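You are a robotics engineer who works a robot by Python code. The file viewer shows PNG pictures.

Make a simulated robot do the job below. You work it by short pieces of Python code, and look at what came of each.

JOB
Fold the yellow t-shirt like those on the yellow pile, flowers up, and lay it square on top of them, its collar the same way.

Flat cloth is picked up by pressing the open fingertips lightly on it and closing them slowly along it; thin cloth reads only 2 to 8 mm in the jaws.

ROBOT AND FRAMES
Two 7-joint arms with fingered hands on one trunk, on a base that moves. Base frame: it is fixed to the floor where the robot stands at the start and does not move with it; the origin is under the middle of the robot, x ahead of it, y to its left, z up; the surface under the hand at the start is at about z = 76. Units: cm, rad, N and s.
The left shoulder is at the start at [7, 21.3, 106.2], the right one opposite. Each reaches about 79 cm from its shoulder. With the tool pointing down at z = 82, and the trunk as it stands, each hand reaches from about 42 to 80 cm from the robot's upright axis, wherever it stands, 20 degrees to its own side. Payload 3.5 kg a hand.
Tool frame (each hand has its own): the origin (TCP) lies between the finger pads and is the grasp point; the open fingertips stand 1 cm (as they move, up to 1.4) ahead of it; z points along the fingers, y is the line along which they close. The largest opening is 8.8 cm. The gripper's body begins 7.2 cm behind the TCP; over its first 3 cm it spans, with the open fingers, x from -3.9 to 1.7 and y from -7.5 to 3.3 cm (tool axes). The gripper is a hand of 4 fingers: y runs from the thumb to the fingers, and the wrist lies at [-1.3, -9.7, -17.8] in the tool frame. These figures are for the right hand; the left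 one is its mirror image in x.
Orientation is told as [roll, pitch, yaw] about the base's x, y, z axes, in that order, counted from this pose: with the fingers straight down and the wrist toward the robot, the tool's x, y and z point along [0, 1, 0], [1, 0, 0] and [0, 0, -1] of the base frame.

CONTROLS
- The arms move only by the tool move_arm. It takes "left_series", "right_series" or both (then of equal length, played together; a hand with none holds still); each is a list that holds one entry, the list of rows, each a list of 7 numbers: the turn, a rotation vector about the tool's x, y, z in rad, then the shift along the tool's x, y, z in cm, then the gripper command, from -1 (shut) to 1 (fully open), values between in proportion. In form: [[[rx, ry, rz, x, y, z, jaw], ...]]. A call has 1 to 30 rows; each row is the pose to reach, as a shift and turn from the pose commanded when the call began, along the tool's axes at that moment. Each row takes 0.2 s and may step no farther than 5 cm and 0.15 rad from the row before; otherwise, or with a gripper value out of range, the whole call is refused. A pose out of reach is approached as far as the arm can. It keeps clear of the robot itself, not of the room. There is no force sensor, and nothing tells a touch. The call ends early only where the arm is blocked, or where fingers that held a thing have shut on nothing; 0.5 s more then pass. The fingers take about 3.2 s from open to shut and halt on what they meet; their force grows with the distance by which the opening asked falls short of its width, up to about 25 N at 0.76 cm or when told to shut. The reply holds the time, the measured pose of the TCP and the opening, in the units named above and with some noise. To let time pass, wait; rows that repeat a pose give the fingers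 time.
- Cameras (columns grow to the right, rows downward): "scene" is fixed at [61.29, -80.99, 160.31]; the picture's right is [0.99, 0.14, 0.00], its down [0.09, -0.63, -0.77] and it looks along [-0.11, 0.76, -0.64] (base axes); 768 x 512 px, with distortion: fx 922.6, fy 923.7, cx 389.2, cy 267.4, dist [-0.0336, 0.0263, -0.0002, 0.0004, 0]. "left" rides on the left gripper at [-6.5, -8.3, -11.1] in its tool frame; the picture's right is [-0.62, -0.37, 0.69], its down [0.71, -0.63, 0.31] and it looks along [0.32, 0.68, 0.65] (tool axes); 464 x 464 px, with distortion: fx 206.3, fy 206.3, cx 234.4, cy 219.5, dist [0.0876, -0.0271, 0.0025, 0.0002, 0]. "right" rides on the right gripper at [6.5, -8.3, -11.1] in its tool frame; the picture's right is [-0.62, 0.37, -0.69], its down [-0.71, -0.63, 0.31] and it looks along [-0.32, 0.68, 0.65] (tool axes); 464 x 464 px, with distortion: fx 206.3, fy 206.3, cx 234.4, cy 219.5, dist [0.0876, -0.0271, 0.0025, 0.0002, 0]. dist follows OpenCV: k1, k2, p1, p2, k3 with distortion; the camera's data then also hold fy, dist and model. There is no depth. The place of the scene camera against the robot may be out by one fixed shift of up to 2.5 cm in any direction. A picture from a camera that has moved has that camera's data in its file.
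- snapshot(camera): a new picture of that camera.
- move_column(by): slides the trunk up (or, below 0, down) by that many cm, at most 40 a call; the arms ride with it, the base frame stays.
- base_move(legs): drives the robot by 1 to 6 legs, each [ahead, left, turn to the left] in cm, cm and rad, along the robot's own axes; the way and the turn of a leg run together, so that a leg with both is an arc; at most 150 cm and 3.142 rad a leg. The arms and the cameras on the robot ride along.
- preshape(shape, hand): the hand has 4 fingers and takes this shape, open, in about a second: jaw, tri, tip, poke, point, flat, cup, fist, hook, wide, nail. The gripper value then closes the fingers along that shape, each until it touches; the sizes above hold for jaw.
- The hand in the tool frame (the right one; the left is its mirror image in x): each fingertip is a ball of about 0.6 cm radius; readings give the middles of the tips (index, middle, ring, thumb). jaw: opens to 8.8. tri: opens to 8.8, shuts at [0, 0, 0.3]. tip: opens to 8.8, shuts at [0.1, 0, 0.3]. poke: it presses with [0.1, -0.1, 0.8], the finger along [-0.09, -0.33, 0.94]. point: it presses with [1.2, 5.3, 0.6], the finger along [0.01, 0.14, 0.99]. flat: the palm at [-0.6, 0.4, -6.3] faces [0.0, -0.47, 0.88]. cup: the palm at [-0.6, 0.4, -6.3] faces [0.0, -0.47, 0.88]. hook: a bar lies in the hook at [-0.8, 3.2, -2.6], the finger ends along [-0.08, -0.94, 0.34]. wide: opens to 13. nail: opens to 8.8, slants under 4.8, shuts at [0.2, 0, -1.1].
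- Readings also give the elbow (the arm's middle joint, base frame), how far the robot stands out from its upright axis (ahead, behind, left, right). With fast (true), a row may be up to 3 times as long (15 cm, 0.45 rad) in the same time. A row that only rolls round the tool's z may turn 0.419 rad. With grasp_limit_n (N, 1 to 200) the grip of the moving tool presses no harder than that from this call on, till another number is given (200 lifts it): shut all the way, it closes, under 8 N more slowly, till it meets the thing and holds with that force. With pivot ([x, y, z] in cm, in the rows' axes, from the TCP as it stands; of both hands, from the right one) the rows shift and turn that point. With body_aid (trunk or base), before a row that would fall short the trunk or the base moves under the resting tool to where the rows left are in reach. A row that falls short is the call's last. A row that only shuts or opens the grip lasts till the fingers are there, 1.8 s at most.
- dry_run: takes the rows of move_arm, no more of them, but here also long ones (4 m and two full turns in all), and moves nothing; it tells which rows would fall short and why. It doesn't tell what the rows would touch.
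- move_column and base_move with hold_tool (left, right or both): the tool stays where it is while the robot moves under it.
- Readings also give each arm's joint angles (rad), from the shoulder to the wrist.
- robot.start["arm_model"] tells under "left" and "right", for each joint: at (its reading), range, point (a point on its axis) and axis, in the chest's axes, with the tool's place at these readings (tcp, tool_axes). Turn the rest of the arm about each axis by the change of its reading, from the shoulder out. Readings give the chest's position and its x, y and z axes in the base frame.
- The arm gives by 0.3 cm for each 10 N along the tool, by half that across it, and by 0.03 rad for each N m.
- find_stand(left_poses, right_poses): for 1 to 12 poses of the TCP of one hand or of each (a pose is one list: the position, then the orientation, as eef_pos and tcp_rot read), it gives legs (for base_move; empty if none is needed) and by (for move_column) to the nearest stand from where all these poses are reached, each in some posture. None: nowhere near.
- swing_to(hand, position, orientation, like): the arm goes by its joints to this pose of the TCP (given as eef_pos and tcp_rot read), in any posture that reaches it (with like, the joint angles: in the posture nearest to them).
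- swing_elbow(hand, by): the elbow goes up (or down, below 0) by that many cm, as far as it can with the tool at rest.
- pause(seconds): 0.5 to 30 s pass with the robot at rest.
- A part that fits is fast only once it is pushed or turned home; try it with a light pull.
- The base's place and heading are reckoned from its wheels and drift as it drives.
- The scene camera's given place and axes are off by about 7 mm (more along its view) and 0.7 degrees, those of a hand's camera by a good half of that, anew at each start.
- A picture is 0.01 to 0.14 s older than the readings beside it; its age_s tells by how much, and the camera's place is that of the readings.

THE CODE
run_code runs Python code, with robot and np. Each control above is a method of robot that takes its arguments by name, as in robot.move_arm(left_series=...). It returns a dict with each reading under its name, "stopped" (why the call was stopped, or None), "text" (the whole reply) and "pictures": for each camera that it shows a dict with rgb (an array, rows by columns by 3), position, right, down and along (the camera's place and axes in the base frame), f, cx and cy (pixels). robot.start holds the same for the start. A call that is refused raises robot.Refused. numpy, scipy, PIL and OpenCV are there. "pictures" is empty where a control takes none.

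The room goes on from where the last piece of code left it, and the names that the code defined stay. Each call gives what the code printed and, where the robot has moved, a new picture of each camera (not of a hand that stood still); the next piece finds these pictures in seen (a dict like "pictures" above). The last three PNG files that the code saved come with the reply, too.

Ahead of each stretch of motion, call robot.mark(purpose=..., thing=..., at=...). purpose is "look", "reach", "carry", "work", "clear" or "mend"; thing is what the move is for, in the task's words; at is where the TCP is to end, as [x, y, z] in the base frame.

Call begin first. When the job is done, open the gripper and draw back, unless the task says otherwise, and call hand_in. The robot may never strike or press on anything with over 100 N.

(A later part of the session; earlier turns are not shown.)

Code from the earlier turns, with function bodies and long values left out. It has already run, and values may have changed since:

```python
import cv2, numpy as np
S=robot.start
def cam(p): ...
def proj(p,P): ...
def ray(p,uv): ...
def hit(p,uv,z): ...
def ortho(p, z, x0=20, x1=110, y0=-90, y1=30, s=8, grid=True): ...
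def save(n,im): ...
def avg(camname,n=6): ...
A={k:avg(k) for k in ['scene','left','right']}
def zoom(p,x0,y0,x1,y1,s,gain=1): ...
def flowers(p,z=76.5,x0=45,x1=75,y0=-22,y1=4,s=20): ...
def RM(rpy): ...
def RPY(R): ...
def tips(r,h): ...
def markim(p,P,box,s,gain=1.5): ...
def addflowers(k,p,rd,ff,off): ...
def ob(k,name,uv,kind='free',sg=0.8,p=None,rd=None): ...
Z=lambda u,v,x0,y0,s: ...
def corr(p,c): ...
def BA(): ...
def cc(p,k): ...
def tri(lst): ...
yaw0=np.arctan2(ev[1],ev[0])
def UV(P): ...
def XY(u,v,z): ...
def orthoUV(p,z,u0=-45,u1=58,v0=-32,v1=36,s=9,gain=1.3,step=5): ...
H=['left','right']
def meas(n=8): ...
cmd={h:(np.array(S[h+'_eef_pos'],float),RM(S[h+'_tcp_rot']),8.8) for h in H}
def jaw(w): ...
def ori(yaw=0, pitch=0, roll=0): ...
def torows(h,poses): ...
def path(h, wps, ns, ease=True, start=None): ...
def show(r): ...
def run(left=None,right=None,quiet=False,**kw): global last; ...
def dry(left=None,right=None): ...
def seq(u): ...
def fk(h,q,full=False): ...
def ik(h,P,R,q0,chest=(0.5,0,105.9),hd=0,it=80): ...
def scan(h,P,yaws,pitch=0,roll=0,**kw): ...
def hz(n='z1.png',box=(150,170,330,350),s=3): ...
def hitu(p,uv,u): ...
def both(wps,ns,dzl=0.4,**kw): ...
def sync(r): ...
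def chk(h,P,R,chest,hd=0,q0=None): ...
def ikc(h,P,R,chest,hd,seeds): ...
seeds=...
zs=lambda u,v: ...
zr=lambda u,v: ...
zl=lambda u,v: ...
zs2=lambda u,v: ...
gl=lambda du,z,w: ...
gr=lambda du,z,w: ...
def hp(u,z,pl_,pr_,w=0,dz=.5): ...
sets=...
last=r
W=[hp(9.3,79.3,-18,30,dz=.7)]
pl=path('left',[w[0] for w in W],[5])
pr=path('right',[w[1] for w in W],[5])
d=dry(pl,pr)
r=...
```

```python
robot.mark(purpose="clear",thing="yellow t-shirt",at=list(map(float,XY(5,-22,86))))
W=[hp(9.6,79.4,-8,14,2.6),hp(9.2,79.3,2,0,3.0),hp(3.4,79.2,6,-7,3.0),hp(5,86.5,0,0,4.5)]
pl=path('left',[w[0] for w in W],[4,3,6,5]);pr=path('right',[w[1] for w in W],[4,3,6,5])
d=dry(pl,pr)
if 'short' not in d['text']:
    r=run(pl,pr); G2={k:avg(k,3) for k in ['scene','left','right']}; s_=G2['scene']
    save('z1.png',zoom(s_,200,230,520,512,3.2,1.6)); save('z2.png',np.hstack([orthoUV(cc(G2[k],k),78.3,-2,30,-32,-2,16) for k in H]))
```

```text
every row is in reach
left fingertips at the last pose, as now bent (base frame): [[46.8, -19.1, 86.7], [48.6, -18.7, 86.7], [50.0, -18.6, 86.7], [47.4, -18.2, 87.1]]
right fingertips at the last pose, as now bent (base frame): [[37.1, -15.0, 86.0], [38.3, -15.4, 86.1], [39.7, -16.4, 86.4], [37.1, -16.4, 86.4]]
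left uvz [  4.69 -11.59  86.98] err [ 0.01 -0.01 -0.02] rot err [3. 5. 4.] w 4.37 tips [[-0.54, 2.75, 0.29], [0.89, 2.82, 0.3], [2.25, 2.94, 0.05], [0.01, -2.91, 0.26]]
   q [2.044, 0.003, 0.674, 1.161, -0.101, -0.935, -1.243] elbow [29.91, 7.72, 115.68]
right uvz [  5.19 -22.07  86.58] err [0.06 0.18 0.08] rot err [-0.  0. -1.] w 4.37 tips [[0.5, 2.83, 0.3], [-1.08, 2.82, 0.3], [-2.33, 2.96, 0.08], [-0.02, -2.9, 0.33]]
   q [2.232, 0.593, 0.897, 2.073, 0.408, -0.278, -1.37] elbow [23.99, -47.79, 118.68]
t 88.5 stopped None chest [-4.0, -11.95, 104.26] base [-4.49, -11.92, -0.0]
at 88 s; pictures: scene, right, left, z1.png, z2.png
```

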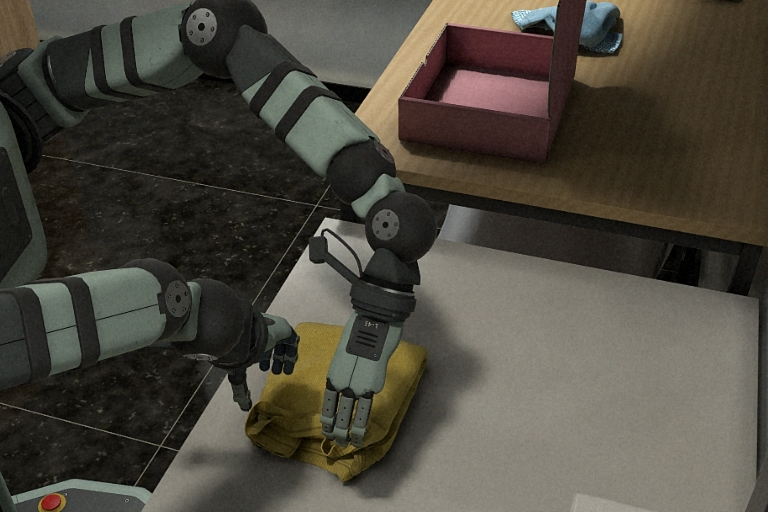

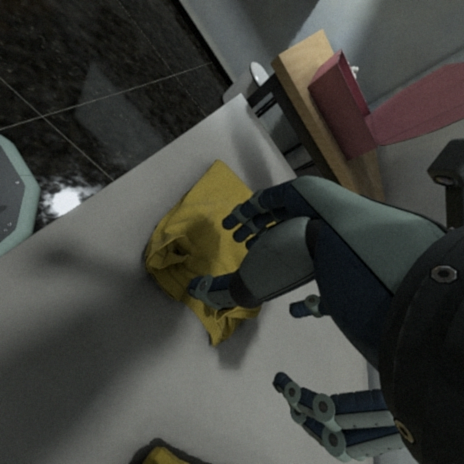

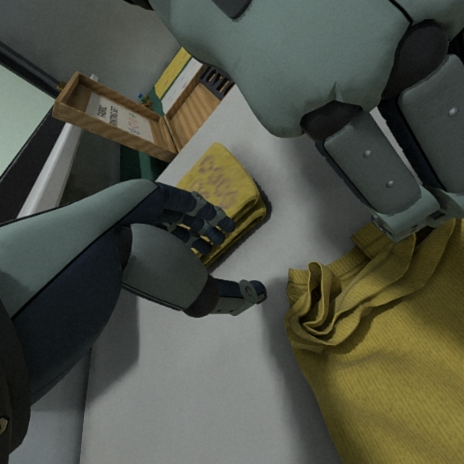

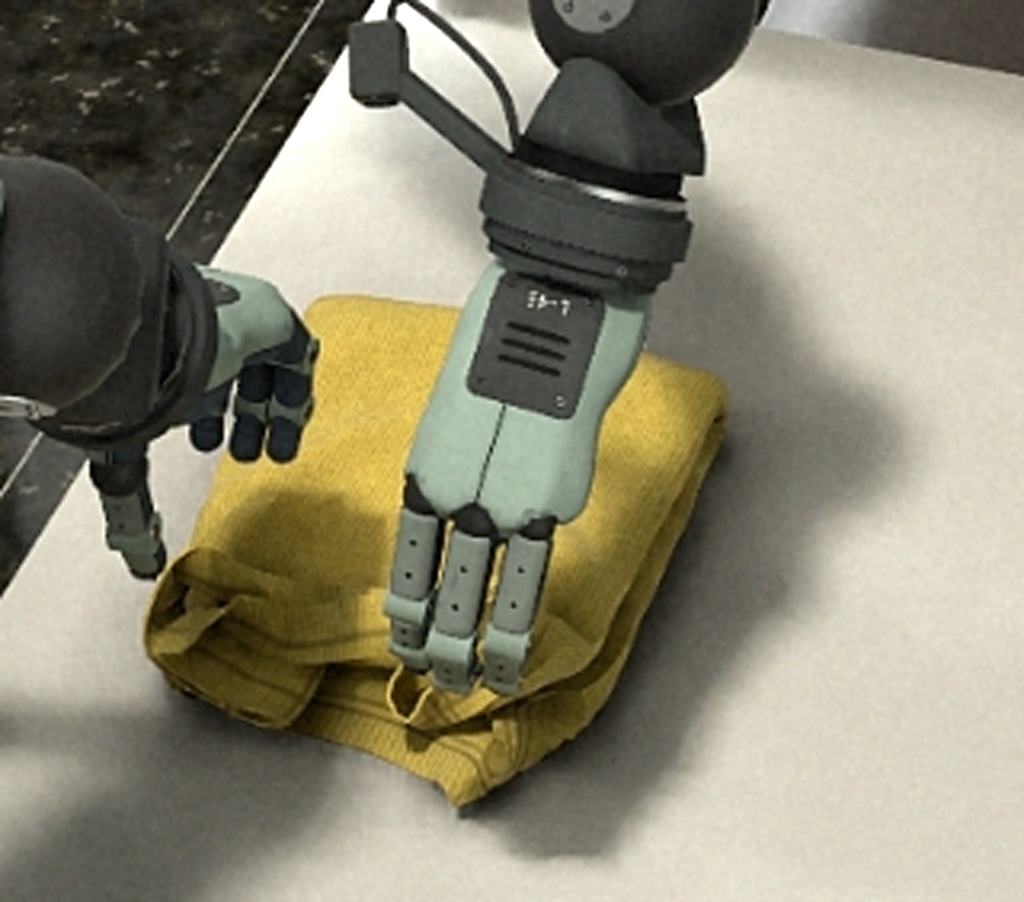

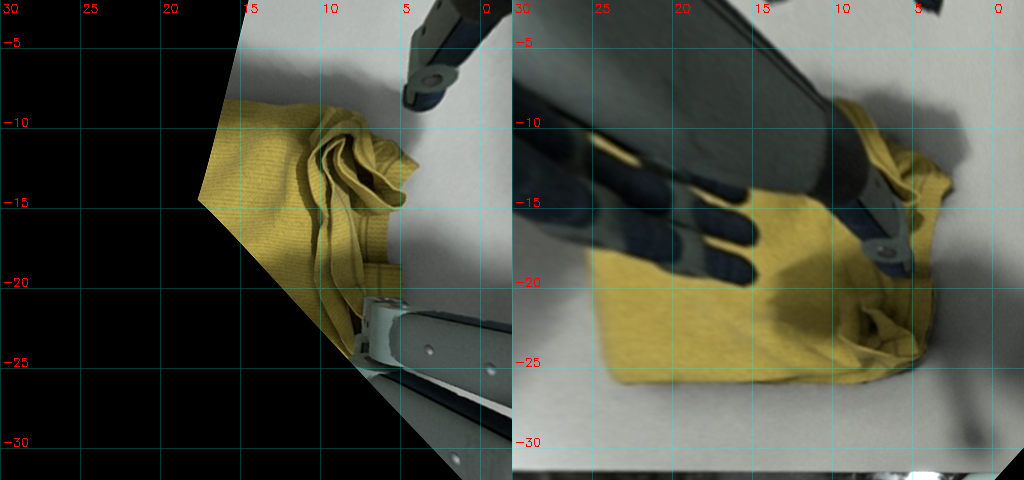

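```python
G2={k:avg(k,6) for k in ['scene','left','right']}
save('z1.png',zoom(G2['left'],270,200,464,380,5,1.9)); save('z2.png',zoom(G2['right'],130,200,270,355,6,2.2)); save('z3.png',zoom(G2['scene'],235,380,405,490,6,1.8))
```

```text
at 88 s; pictures: z1.png, z2.png, z3.png
```

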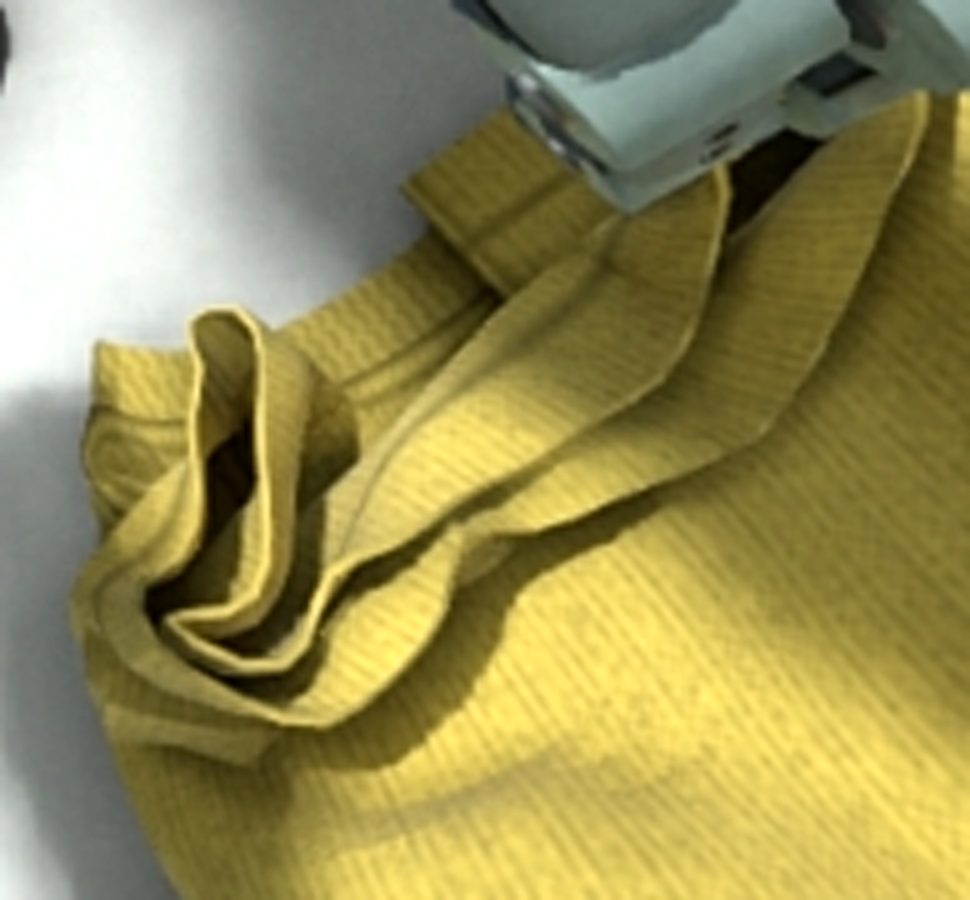

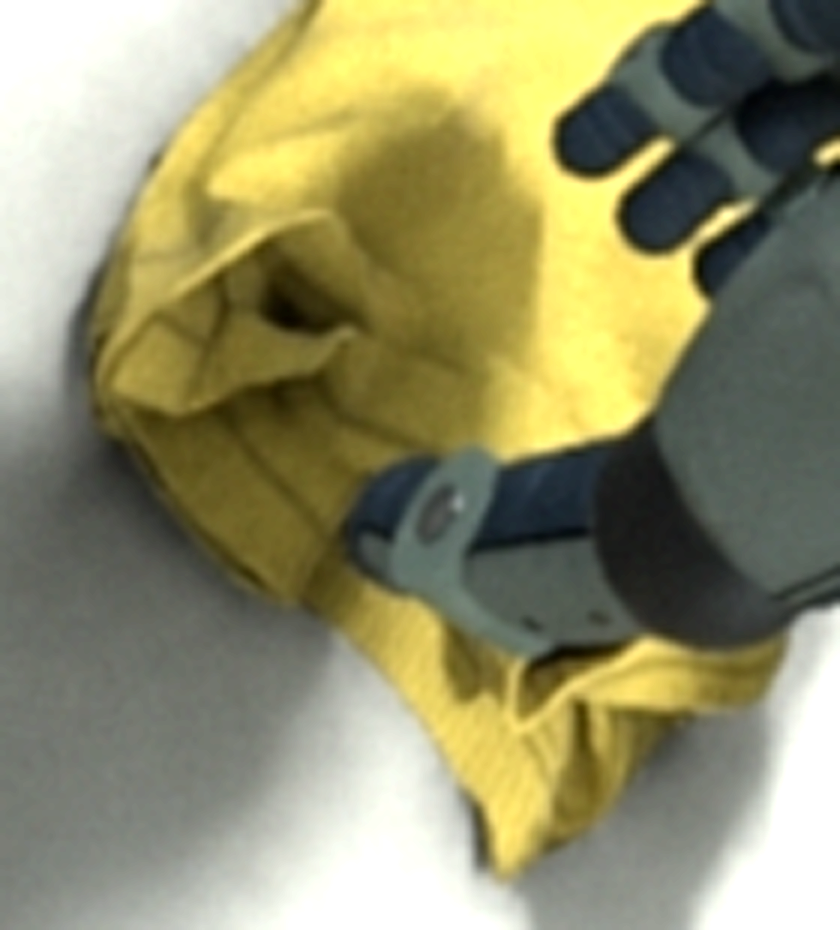

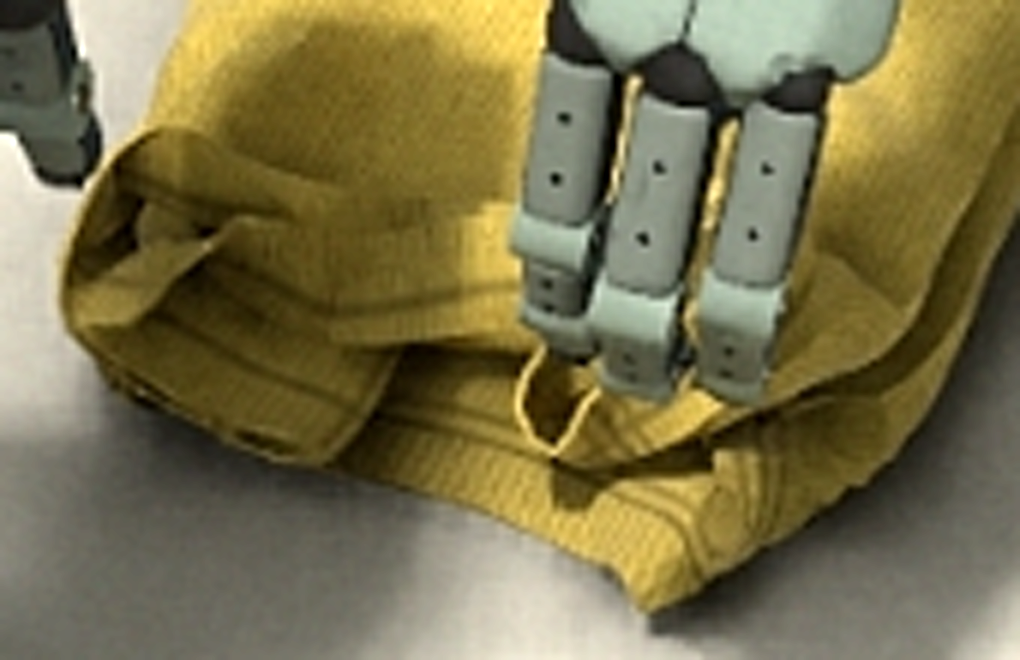

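```python
sc,lc,rc=[cc(G2[k],k) for k in ['scene','left','right']]
zl=lambda u,v:Z(u,v,270,200,5); zr=lambda u,v:Z(u,v,130,200,6); zs=lambda u,v:Z(u,v,235,380,6)
for n,o in [('loop',[(lc,zl(222,310)),(sc,zs(553,452)),(rc,zr(525,722))]),('neckF',[(lc,zl(98,343)),(sc,zs(647,610)),(rc,zr(505,878))]),('flapN',[(lc,zl(402,188)),(sc,zs(335,460)),(rc,zr(300,600))]),('topN',[(sc,zs(165,128)),(rc,zr(325,213))]),('innerN',[(sc,zs(245,220)),(rc,zr(350,332))]),('innerN2',[(lc,zl(725,175)),(sc,zs(245,220)),(rc,zr(350,332))]),('topN2',[(lc,zl(920,95)),(sc,zs(165,128)),(rc,zr(325,213))])]:
    X,e=tri(o); print(n,UV(X),e)
for z in (78.5,79.5): print(z,UV(hit(lc,[zl(*q) for q in [(325,722),(460,570),(765,432),(840,320),(920,100),(100,620)]],z))[:,:2].ravel())
```

```text
loop [  4.72 -14.55  78.51] [array([-3.1,  0.4]), array([-0.6, -0. ]), array([-1.1, -2.1])]
neckF [  3.06 -12.05  76.78] [array([ 0.2, -1. ]), array([0.6, 0.6]), array([ 0.6, -1. ])]
flapN [  4.39 -18.72  77.04] [array([ 0.7, -0.9]), array([0.5, 0.5]), array([ 0.6, -0.3])]
topN [  8.22 -23.61  80.49] [array([-0.4,  0.8]), array([ 0.9, -0.6])]
innerN [  7.43 -21.69  79.47] [array([-0.2,  0.3]), array([ 0.4, -0.3])]
innerN2 [  7.65 -21.68  79.2 ] [array([-0.8, -1.2]), array([0.9, 0.6]), array([ 0.1, -1.3])]
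topN2 [  8.4  -23.58  80.25] [array([ 0.7, -1.5]), array([0.7, 1.2]), array([ 0.8, -1.1])]
78.5 [ 10.73 -12.13  10.   -15.19  10.39 -19.5    9.75 -21.17   8.08 -23.98   7.93  -9.63]
79.5 [ 10.83 -12.42  10.15 -15.32  10.51 -19.41   9.91 -21.     8.32 -23.67   8.18 -10.04]
at 88 s; pictures: none, as the robot has not moved
```

```python
robot.mark(purpose="work",thing="yellow t-shirt",at=list(map(float,XY(3.5,-22.6,78))))
Lq=lambda u,z,w:(XY(u,-13,z),ori(-88,-1,-6),w); Rq=lambda u,z,w:(XY(u,-22.6,z),ori(89,0,0),w)
pl=path('left',[Lq(13,83,1.8),Lq(14,78.7,1.5)],[6,4]); pr=path('right',[Rq(12.8,82.6,1.8),Rq(13.8,78.2,1.5)],[6,4])
n=13
for i in range(1,n+1):
    f=i/n; w=1.5+7.3*f
    pl.append(Lq(14-(w-1.5)/2,78.7-.35*f,w)); pr.append(Rq(13.8-10.3*f,78.2-.3*f,1.5))
pl+=path('left',[(XY(12,-11,86),ori(-80,0,-3),8)],[6],start=pl[-1]); pr+=path('right',[(XY(3,-23,86),ori(89,0,0),3)],[6],start=pr[-1])
d=dry(pl,pr)
if 'short' not in d['text']:
    r=run(pl,pr); G3={k:avg(k,4) for k in ['scene','left','right']}
    save('z1.png',zoom(G3['scene'],200,280,480,512,3.6,1.7)); save('z2.png',zoom(G3['right'],110,140,290,370,4.5,2)); save('z3.png',zoom(G3['left'],200,130,464,464,3,1.8))
```

```text
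every row is in reach
left fingertips at the last pose, as now bent (base frame): [[49.0, -13.8, 85.7], [50.4, -13.8, 85.6], [51.8, -13.9, 85.9], [49.4, -8.1, 85.7]]
right fingertips at the last pose, as now bent (base frame): [[36.2, -15.0, 85.7], [37.7, -15.3, 85.7], [39.0, -15.4, 85.9], [35.7, -20.7, 85.7]]
left uvz [ 12.   -11.06  85.97] err [-0.06  0.01 -0.03] rot err [-5.  5.  5.] w 8.18 tips [[-0.51, 4.51, 0.28], [1.02, 4.69, 0.33], [2.27, 4.72, 0.07], [0.03, -4.72, 0.24]]
   q [2.11, 0.176, 0.593, 1.344, -0.086, -0.789, -1.302] elbow [28.99, 12.99, 117.19]
right uvz [  3.14 -23.05  86.  ] err [-0.02  0.15  0.  ] rot err [-2. -1. -1.] w 3.0 tips [[0.47, 2.1, 0.22], [-0.94, 2.13, 0.38], [-2.26, 2.16, 0.17], [-0.04, -2.06, 0.19]]
   q [2.274, 0.648, 0.833, 2.142, 0.386, -0.264, -1.396] elbow [22.81, -49.21, 118.81]
t 94.6 stopped None chest [-4.04, -11.91, 104.21] base [-4.49, -11.92, -0.0]
at 95 s; pictures: scene, right, left, z1.png, z2.png, z3.png
```

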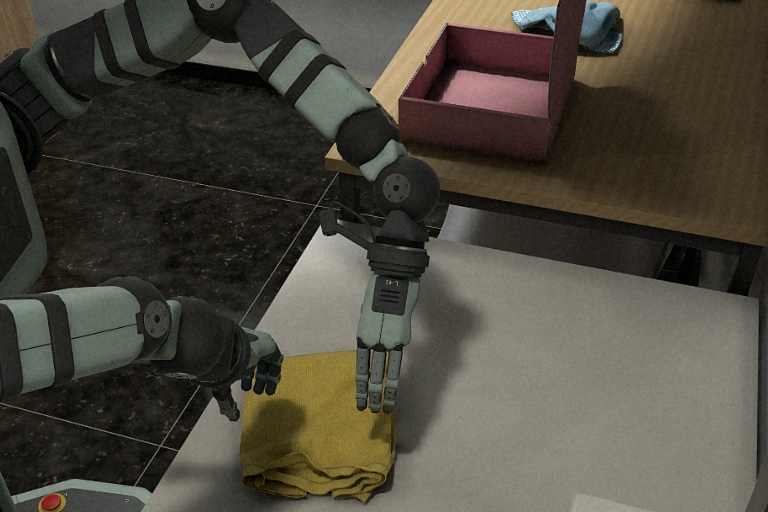

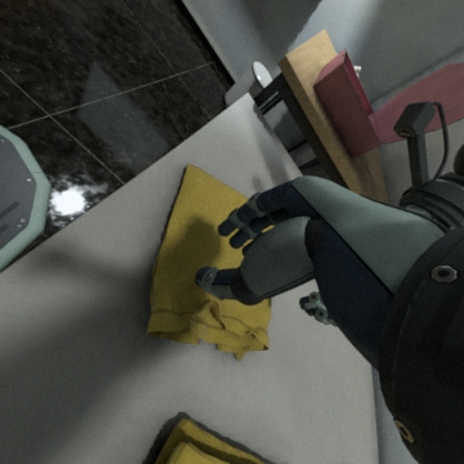

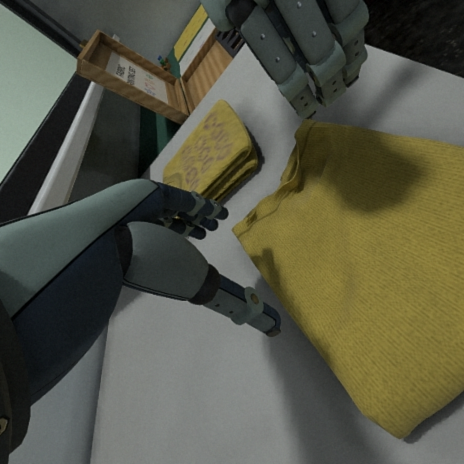

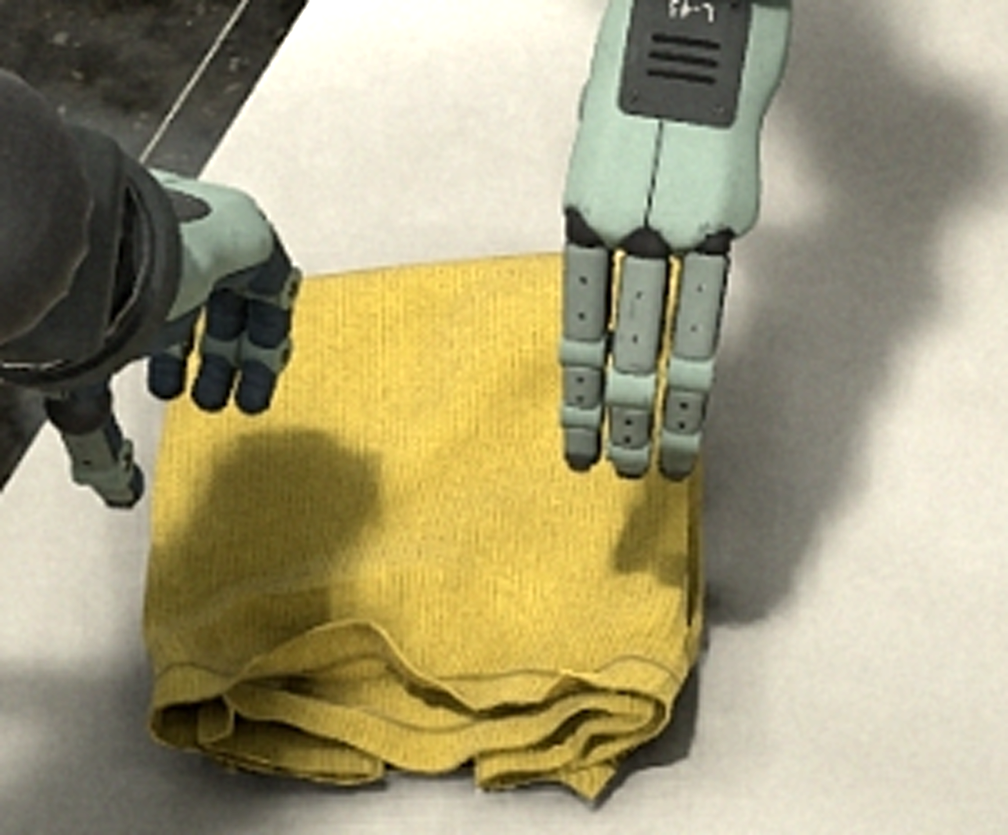

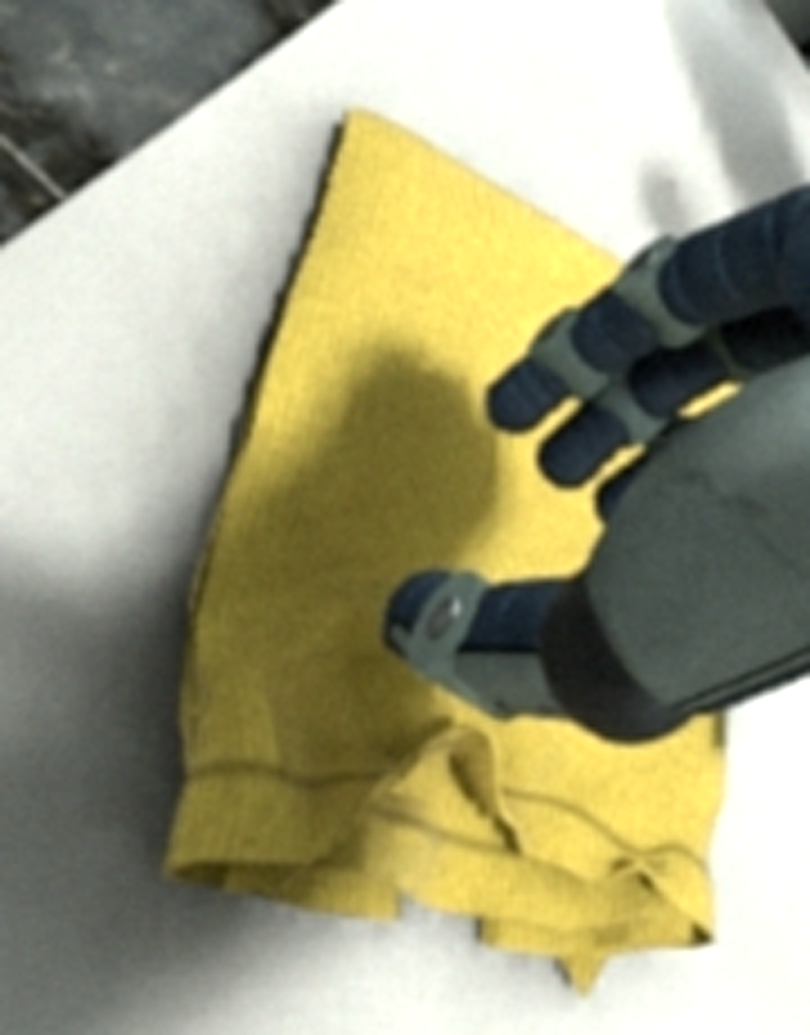

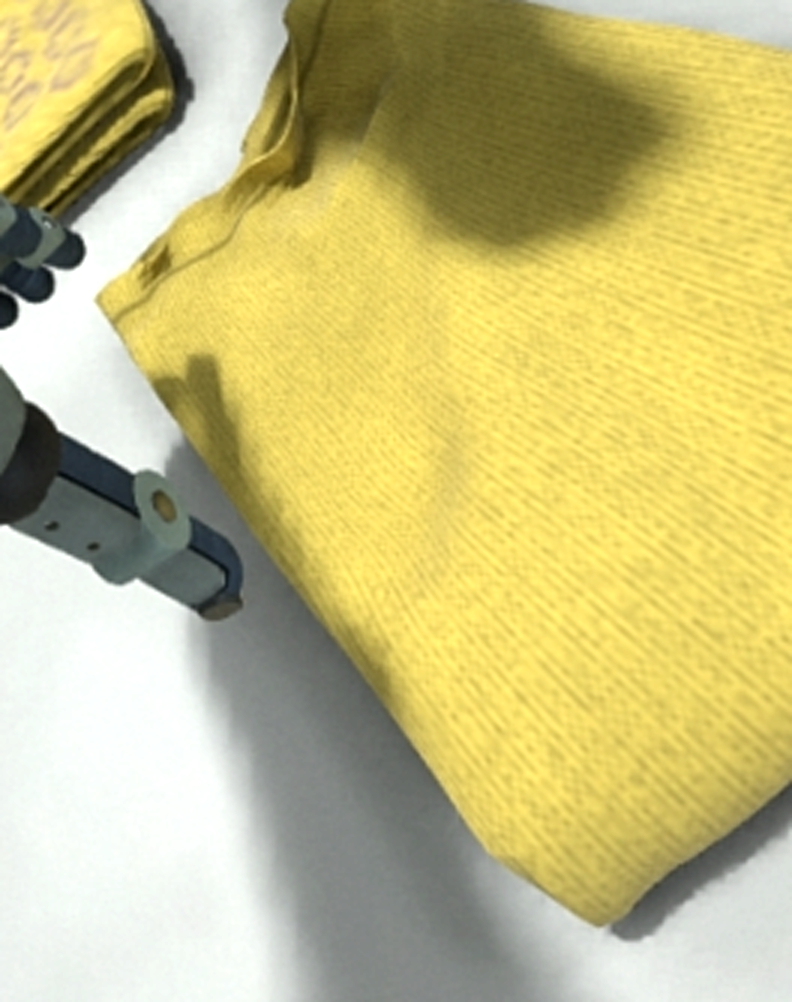

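```python
sc,lc,rc=[cc(G3[k],k) for k in ['scene','left','right']]
save('z1.png',np.hstack([orthoUV(sc,77.7,-6,28,-34,-2,15),orthoUV(rc,77.7,-6,28,-34,-2,15)])); save('z2.png',orthoUV(lc,77.7,-26,28,-34,10,17))
zs=lambda u,v:Z(u,v,200,280,3.6); zr=lambda u,v:Z(u,v,110,140,4.5); zl=lambda u,v:Z(u,v,200,130,3)
for n,o in [('neckF',[(sc,zs(594,802)),(rc,zr(583,992))]),('hemF',[(sc,zs(668,708)),(rc,zr(713,940)),(lc,zl(97,298))]),('hemN',[(sc,zs(150,720)),(rc,zr(167,877))]),('flapN',[(sc,zs(384,782)),(rc,zr(398,917))]),('lip',[(sc,zs(355,622)),(rc,zr(470,730))])]:
    X,e=tri(o); print(n,UV(X),e)
```

```text
neckF [ 1.34 -8.99 76.54] [array([-0.1,  0.2]), array([ 0.2, -0.2])]
hemF [ 3.58 -7.3  78.95] [array([ 0.5, -0.1]), array([0.3, 0.1]), array([ 0.5, -0.3])]
hemN [ -1.94 -21.84  79.29] [array([-1.7,  1.6]), array([ 3.3, -1.9])]
flapN [  0.16 -15.28  76.48] [array([-0.2,  0.3]), array([ 0.4, -0.3])]
lip [  3.44 -17.38  79.2 ] [array([-0.6,  1.2]), array([ 1.2, -1. ])]
at 95 s; pictures: z1.png, z2.png
```

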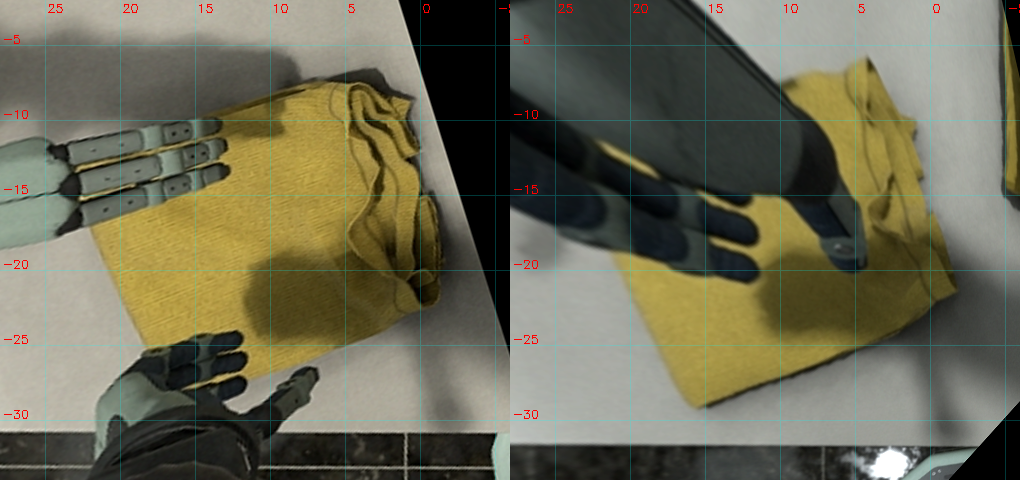

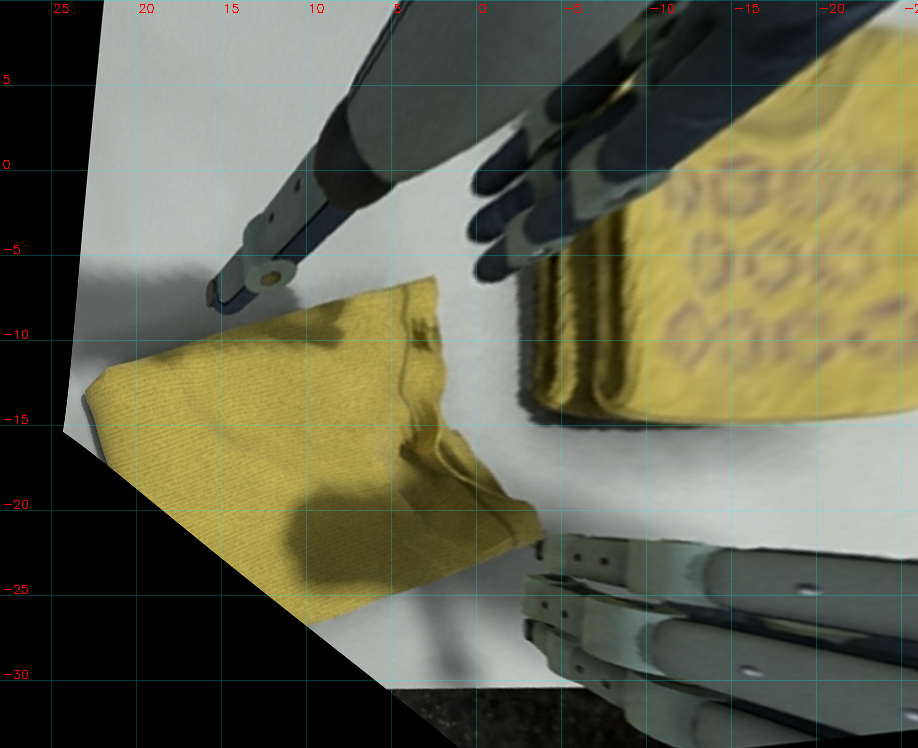

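```python
ch=(-3.8,-11.9,104)
def tst(h,u,v,z,y,p,ro,ch=ch,hd=0):
    q=np.array(last[h+'_joint angles']); p0,Rr,_=cmd[h]; y0=np.degrees(RPY(Rr)[2]-yaw0)
    for f in np.linspace(.1,1,10): q,e,J=ik(h,p0+(XY(u,v,z)-p0)*f,ori(y0+(y-y0)*f,p*f,ro*f),q,ch,hd)
    return round(e,1),q,J[3]
for y in (60,75,85,95):
    for p,ro in ((0,-8),(0,0),(-15,-8)): print('L',y,p,ro,*tst('left',16.3,-25.3,77.3,y,p,ro))
for y in (110,120,130):
    for p,ro in ((0,8),(0,0)): print('R',y,p,ro,*tst('right',20.5,-15.2,77,y,p,ro))
```

```text
L 60 0 -8 0.0 [ 2.22 -0.28  0.83  2.15  1.14  0.01  1.57] [ 26.12  -0.93 119.37]
L 60 0 0 0.0 [ 2.21 -0.3   0.83  2.04  1.15 -0.14  1.41] [ 26.12  -1.36 119.07]
L 60 -15 -8 0.0 [ 2.23 -0.03  0.8   2.16  0.95  0.01  1.36] [ 27.33   6.55 120.64]
L 75 0 -8 0.0 [ 2.18 -0.3   0.86  2.02  1.22 -0.18  1.7 ] [ 26.55  -1.55 118.24]
L 75 0 0 0.0 [ 2.16 -0.31  0.84  1.91  1.23 -0.32  1.52] [ 26.74  -1.68 117.83]
L 75 -15 -8 0.0 [ 2.2  -0.06  0.84  2.1   1.03 -0.11  1.6 ] [ 27.71   5.59 119.87]
L 85 0 -8 0.0 [ 2.14 -0.31  0.87  1.93  1.26 -0.3   1.77] [ 26.94  -1.79 117.38]
L 85 0 0 0.0 [ 2.13 -0.31  0.84  1.82  1.28 -0.42  1.58] [ 27.21  -1.75 116.92]
L 85 -15 -8 0.0 [ 2.18 -0.07  0.87  2.05  1.08 -0.19  1.74] [ 28.04   5.2  119.24]
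L 95 0 -8 0.0 [ 2.11 -0.32  0.87  1.83  1.31 -0.41  1.83] [ 27.37  -1.92 116.46]
L 95 0 0 0.0 [ 2.09 -0.31  0.84  1.72  1.32 -0.52  1.64] [ 27.7   -1.73 115.98]
L 95 -15 -8 0.0 [ 2.15 -0.07  0.89  2.    1.12 -0.27  1.86] [ 28.42   4.99 118.54]
R 110 0 8 0.0 [ 1.74 -0.11  0.84  0.95  0.24 -0.91 -1.59] [ 31.95 -27.96 107.14]
R 110 0 0 0.0 [ 1.8  -0.04  0.86  1.15  0.23 -0.69 -1.65] [ 31.99 -29.94 108.94]
R 120 0 8 0.0 [ 1.7  -0.19  0.78  0.77  0.22 -1.11 -1.71] [ 31.52 -25.53 105.72]
R 120 0 0 0.0 [ 1.78 -0.1   0.82  1.02  0.21 -0.87 -1.77] [ 31.89 -28.27 108.09]
R 130 0 8 0.0 [ 1.62 -0.3   0.68  0.52  0.18 -1.34 -1.81] [ 30.65 -22.69 103.29]
R 130 0 0 0.0 [ 1.74 -0.17  0.77  0.86  0.18 -1.06 -1.89] [ 31.61 -26.22 106.89]
at 95 s; pictures: none, as the robot has not moved
```

```python
def camat(h,P,R):
    s=-1 if h=='left' else 1
    p=dict(A[h]); Rs=RM(S[h+'_tcp_rot']); T=R@Rs.T
    p['position']=P+T@(A[h]['position']-np.array(S[h+'_eef_pos']))
    for k in ('right','down','along'): p[k]=T@A[h][k]
    return p
park=(XY(30,-3,93),ori(-58,0,0),5)
print(proj(camat('left',park[0],park[1]),[XY(-5,-15,79),XY(-23,-15,79),XY(-5,6,79),XY(-23,6,79),XY(-14,8,100),XY(10,-18,90),XY(20,-21,77)]))
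robot.mark(purpose="reach",thing="yellow t-shirt",at=list(map(float,XY(18.5,-20.6,77.3))))
pl=path('left',[park],[14]); pr=path('right',[(XY(7,-22.5,86),ori(96,-3,0),3.5),(XY(18.3,-20.6,82),ori(111,-12,0),4.0)],[6,8])
d=dry(pl,pr)
if 'short' not in d['text']:
    r=run(pl,pr); G4={k:avg(k,4) for k in ['scene','left','right']}
    sc,lc,rc=[cc(G4[k],k) for k in ['scene','left','right']]
    save('z1.png',np.hstack([orthoUV(sc,77.3,-4,30,-34,-2,15),orthoUV(rc,77.3,-4,30,-34,-2,15)])); save('z2.png',orthoUV(lc,77.3,-26,30,-34,10,17)); save('z3.png',zoom(G4['left'],200,60,464,400,3,1.7))
```

```text
[[372.52  20.11]
 [347.89 -36.02]
 [254.88 113.04]
 [253.48  58.58]
 [163.31  -4.88]
 [426.01 -39.23]
 [534.71 143.09]]
every row is in reach
left fingertips at the last pose, as now bent (base frame): [[61.5, 1.2, 92.7], [62.9, 1.7, 92.7], [64.1, 2.1, 93.0], [58.4, 9.8, 92.8]]
right fingertips at the last pose, as now bent (base frame): [[40.1, -1.3, 81.2], [41.5, -1.0, 81.2], [42.9, -0.7, 81.4], [41.5, -5.2, 82.2]]
left uvz [29.98 -3.1  92.96] err [-0.1  -0.   -0.04] rot err [1. 0. 1.] w 5.04 tips [[-0.53, 3.07, 0.36], [0.86, 3.15, 0.32], [2.22, 3.25, -0.02], [-0.02, -3.24, 0.13]]
   q [2.105, 0.342, 0.483, 0.939, -0.045, -1.016, -1.222] elbow [28.18, 18.09, 116.5]
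right uvz [ 18.39 -20.65  82.  ] err [-0.03  0.1   0.  ] rot err [-5. -3. -1.] w 3.91 tips [[0.4, 2.43, 0.44], [-0.94, 2.5, 0.25], [-2.25, 2.63, -0.05], [0.01, -2.53, 0.17]]
   q [2.073, -0.054, 0.895, 1.468, 0.398, -0.602, -1.52] elbow [29.18, -29.3, 116.81]
t 98.5 stopped None chest [-3.98, -11.77, 104.25] base [-4.49, -11.92, -0.0]
at 98 s; pictures: scene, right, left, z1.png, z2.png, z3.png
```

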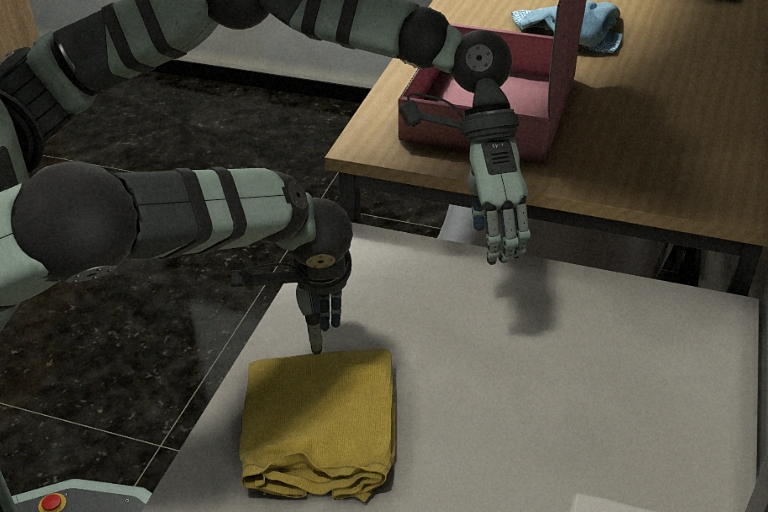

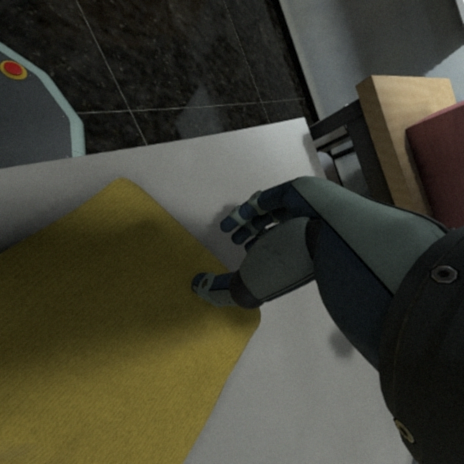

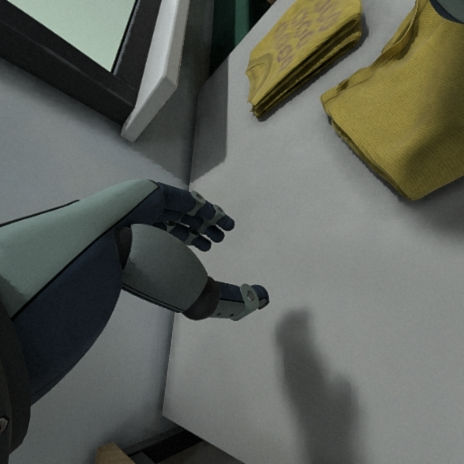

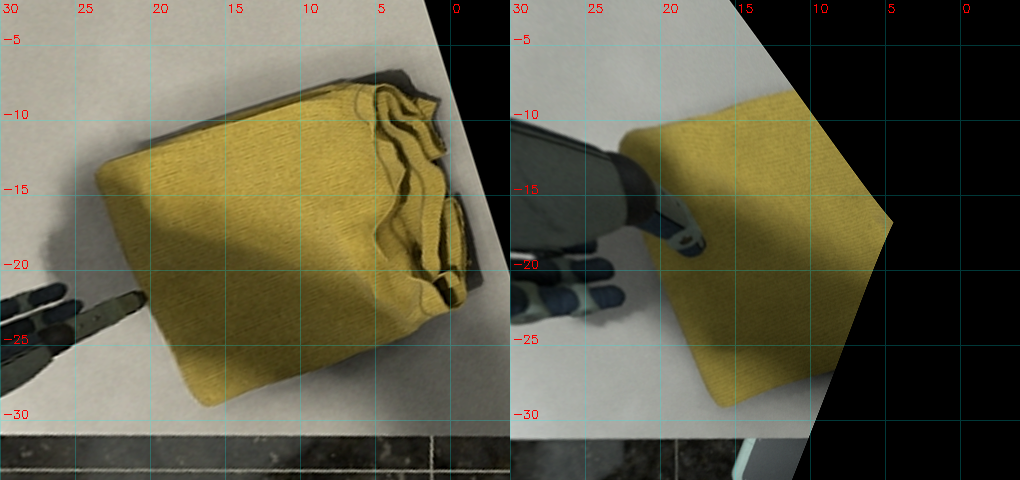

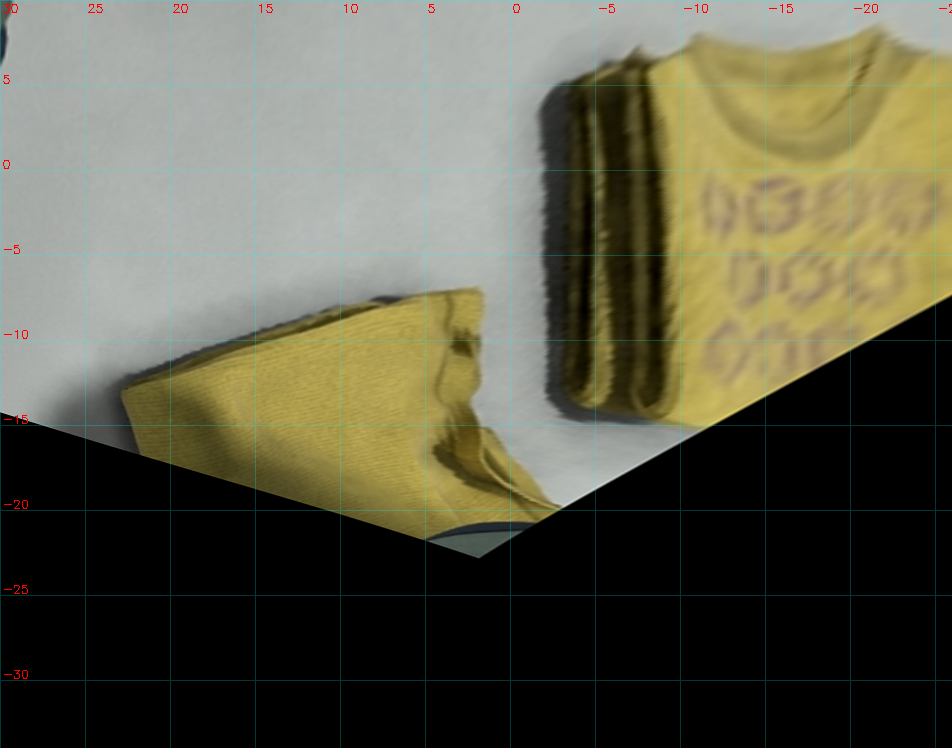

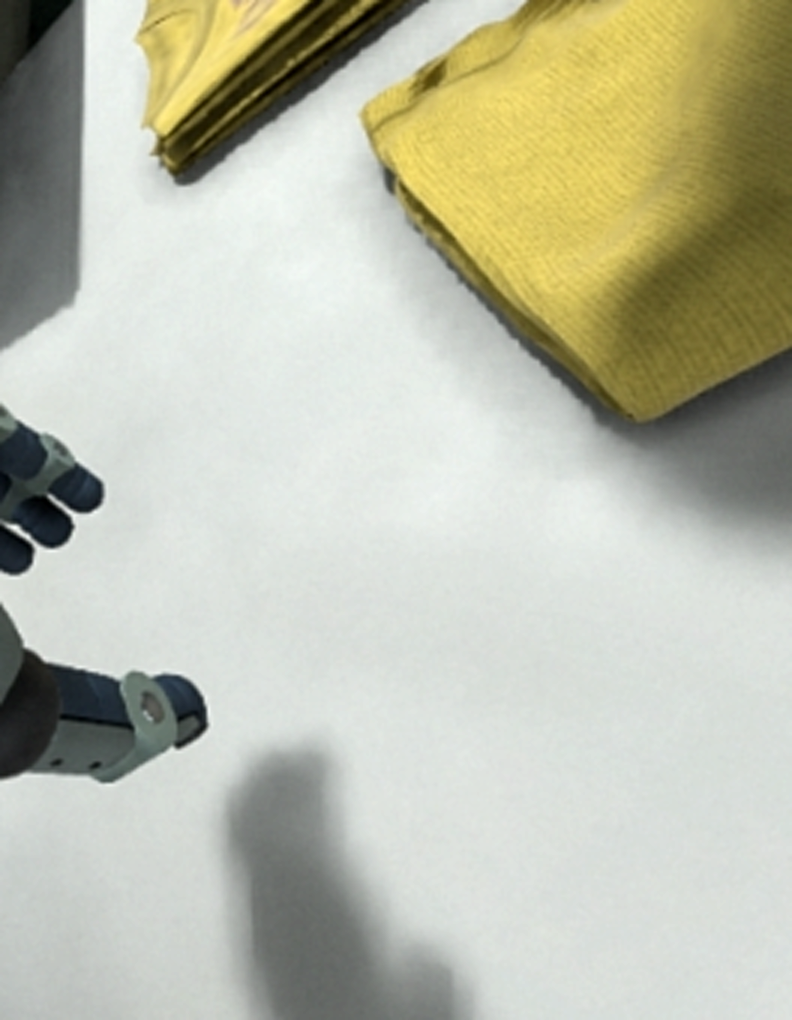

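```python
f_=np.array([np.sin(np.radians(112)),np.cos(np.radians(112))])
gr=lambda s,z,w,pt=-7:(XY(18.2+s*f_[0],-20.5+s*f_[1],z),ori(112,pt,0),w)
r=run(None,path('right',[gr(0,76.75,4.2)],[6])); hz()
```

```text
left uvz [30.   -3.14 93.03] err [-0.14  0.02  0.03] rot err [ 1. -2.  1.] w 5.04 tips [[-0.53, 3.07, 0.36], [0.86, 3.15, 0.32], [2.22, 3.25, -0.02], [-0.02, -3.24, 0.13]]
   q [2.103, 0.342, 0.485, 0.937, -0.047, -1.016, -1.223] elbow [28.29, 18.11, 116.4]
right uvz [ 18.38 -20.53  77.01] err [-0.01  0.18  0.26] rot err [ 3. -1. -1.] w 4.13 tips [[0.52, 2.49, 0.27], [-0.99, 2.61, 0.22], [-2.22, 2.76, 0.07], [0.11, -2.87, 0.34]]
   q [1.92, -0.007, 0.876, 1.45, 0.328, -0.52, -1.62] elbow [30.99, -30.71, 112.7]
t 100.1 stopped None chest [-4.06, -11.8, 104.28] base [-4.49, -11.92, -0.0]
at 100 s; pictures: scene, right, z1.png
```

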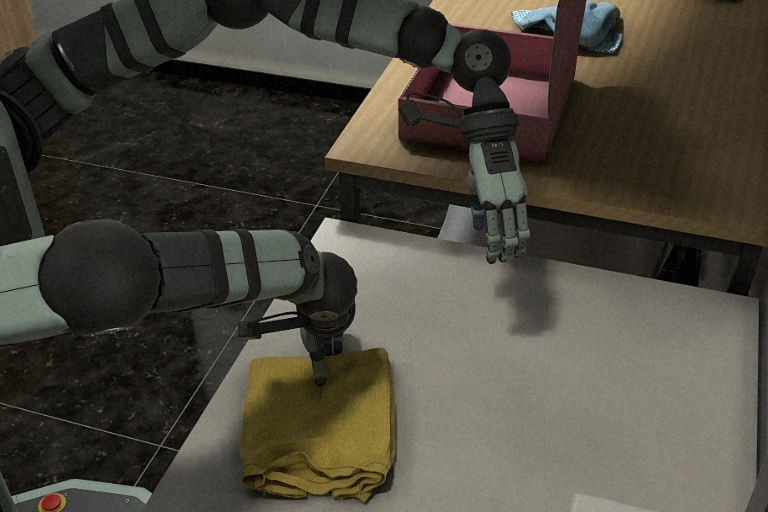

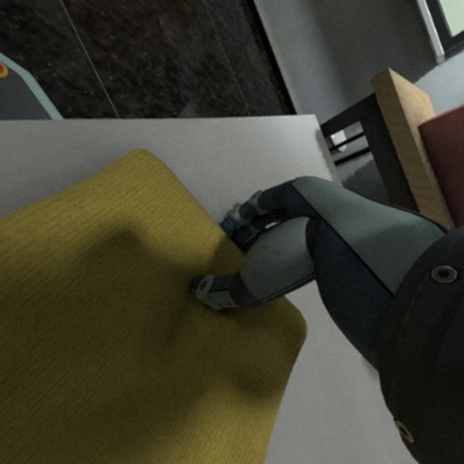

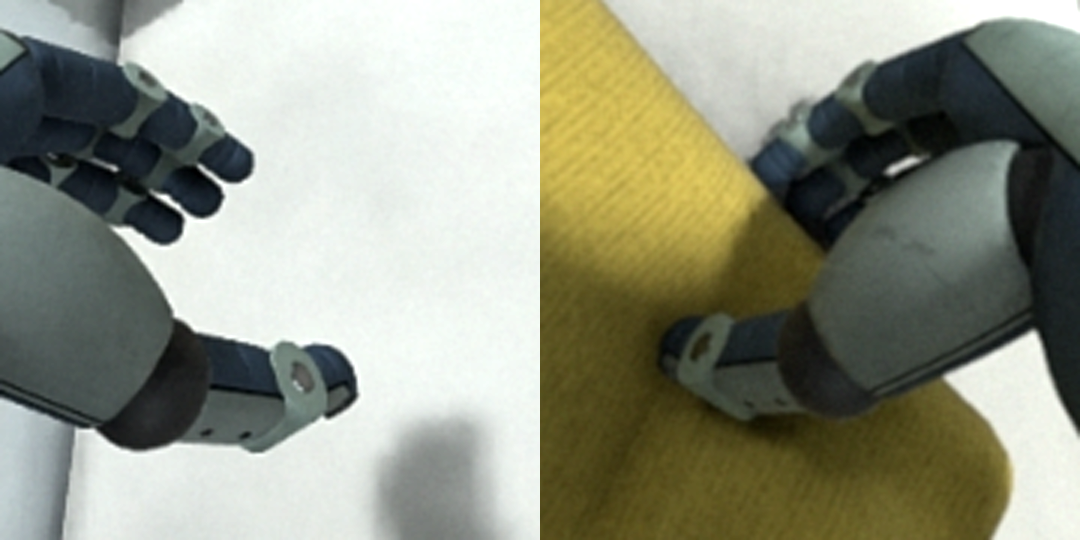

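```python
robot.mark(purpose="carry",thing="yellow t-shirt",at=list(map(float,XY(-14,-13.3,81.3))))
ws=[3.7,3.2,2.7,2.2,1.6,0,0]; ss=[-.25,-.5,-.75,-1.0,-1.25,-1.5,-1.5]
r=run(None,[gr(s,76.7-.02*i,w) for i,(s,w) in enumerate(zip(ss,ws))])
save('z1.png',zoom(avg('right',3),100,130,340,370,4,2)); save('z2.png',zoom(avg('scene',3),220,300,440,512,4,1.7))
```

```text
left uvz [30.03 -3.1  93.  ] err [-0.1   0.05  0.  ] rot err [ 1. -2.  1.] w 5.04 tips [[-0.53, 3.07, 0.36], [0.86, 3.15, 0.32], [2.22, 3.25, -0.02], [-0.02, -3.24, 0.13]]
   q [2.103, 0.342, 0.485, 0.937, -0.047, -1.016, -1.222] elbow [28.29, 18.11, 116.4]
right uvz [ 17.11 -19.91  76.81] err [0.07 0.29 0.23] rot err [ 3. -1. -3.] w 0.84 tips [[1.03, 0.91, 0.35], [-0.99, 0.99, 0.3], [-2.33, 0.73, 0.15], [0.26, -0.08, -0.11]]
   q [1.925, 0.026, 0.857, 1.471, 0.318, -0.52, -1.637] elbow [30.99, -31.69, 112.79]
t 102.0 stopped None chest [-4.01, -11.77, 104.27] base [-4.49, -11.91, -0.0]
at 102 s; pictures: scene, right, z1.png, z2.png
```

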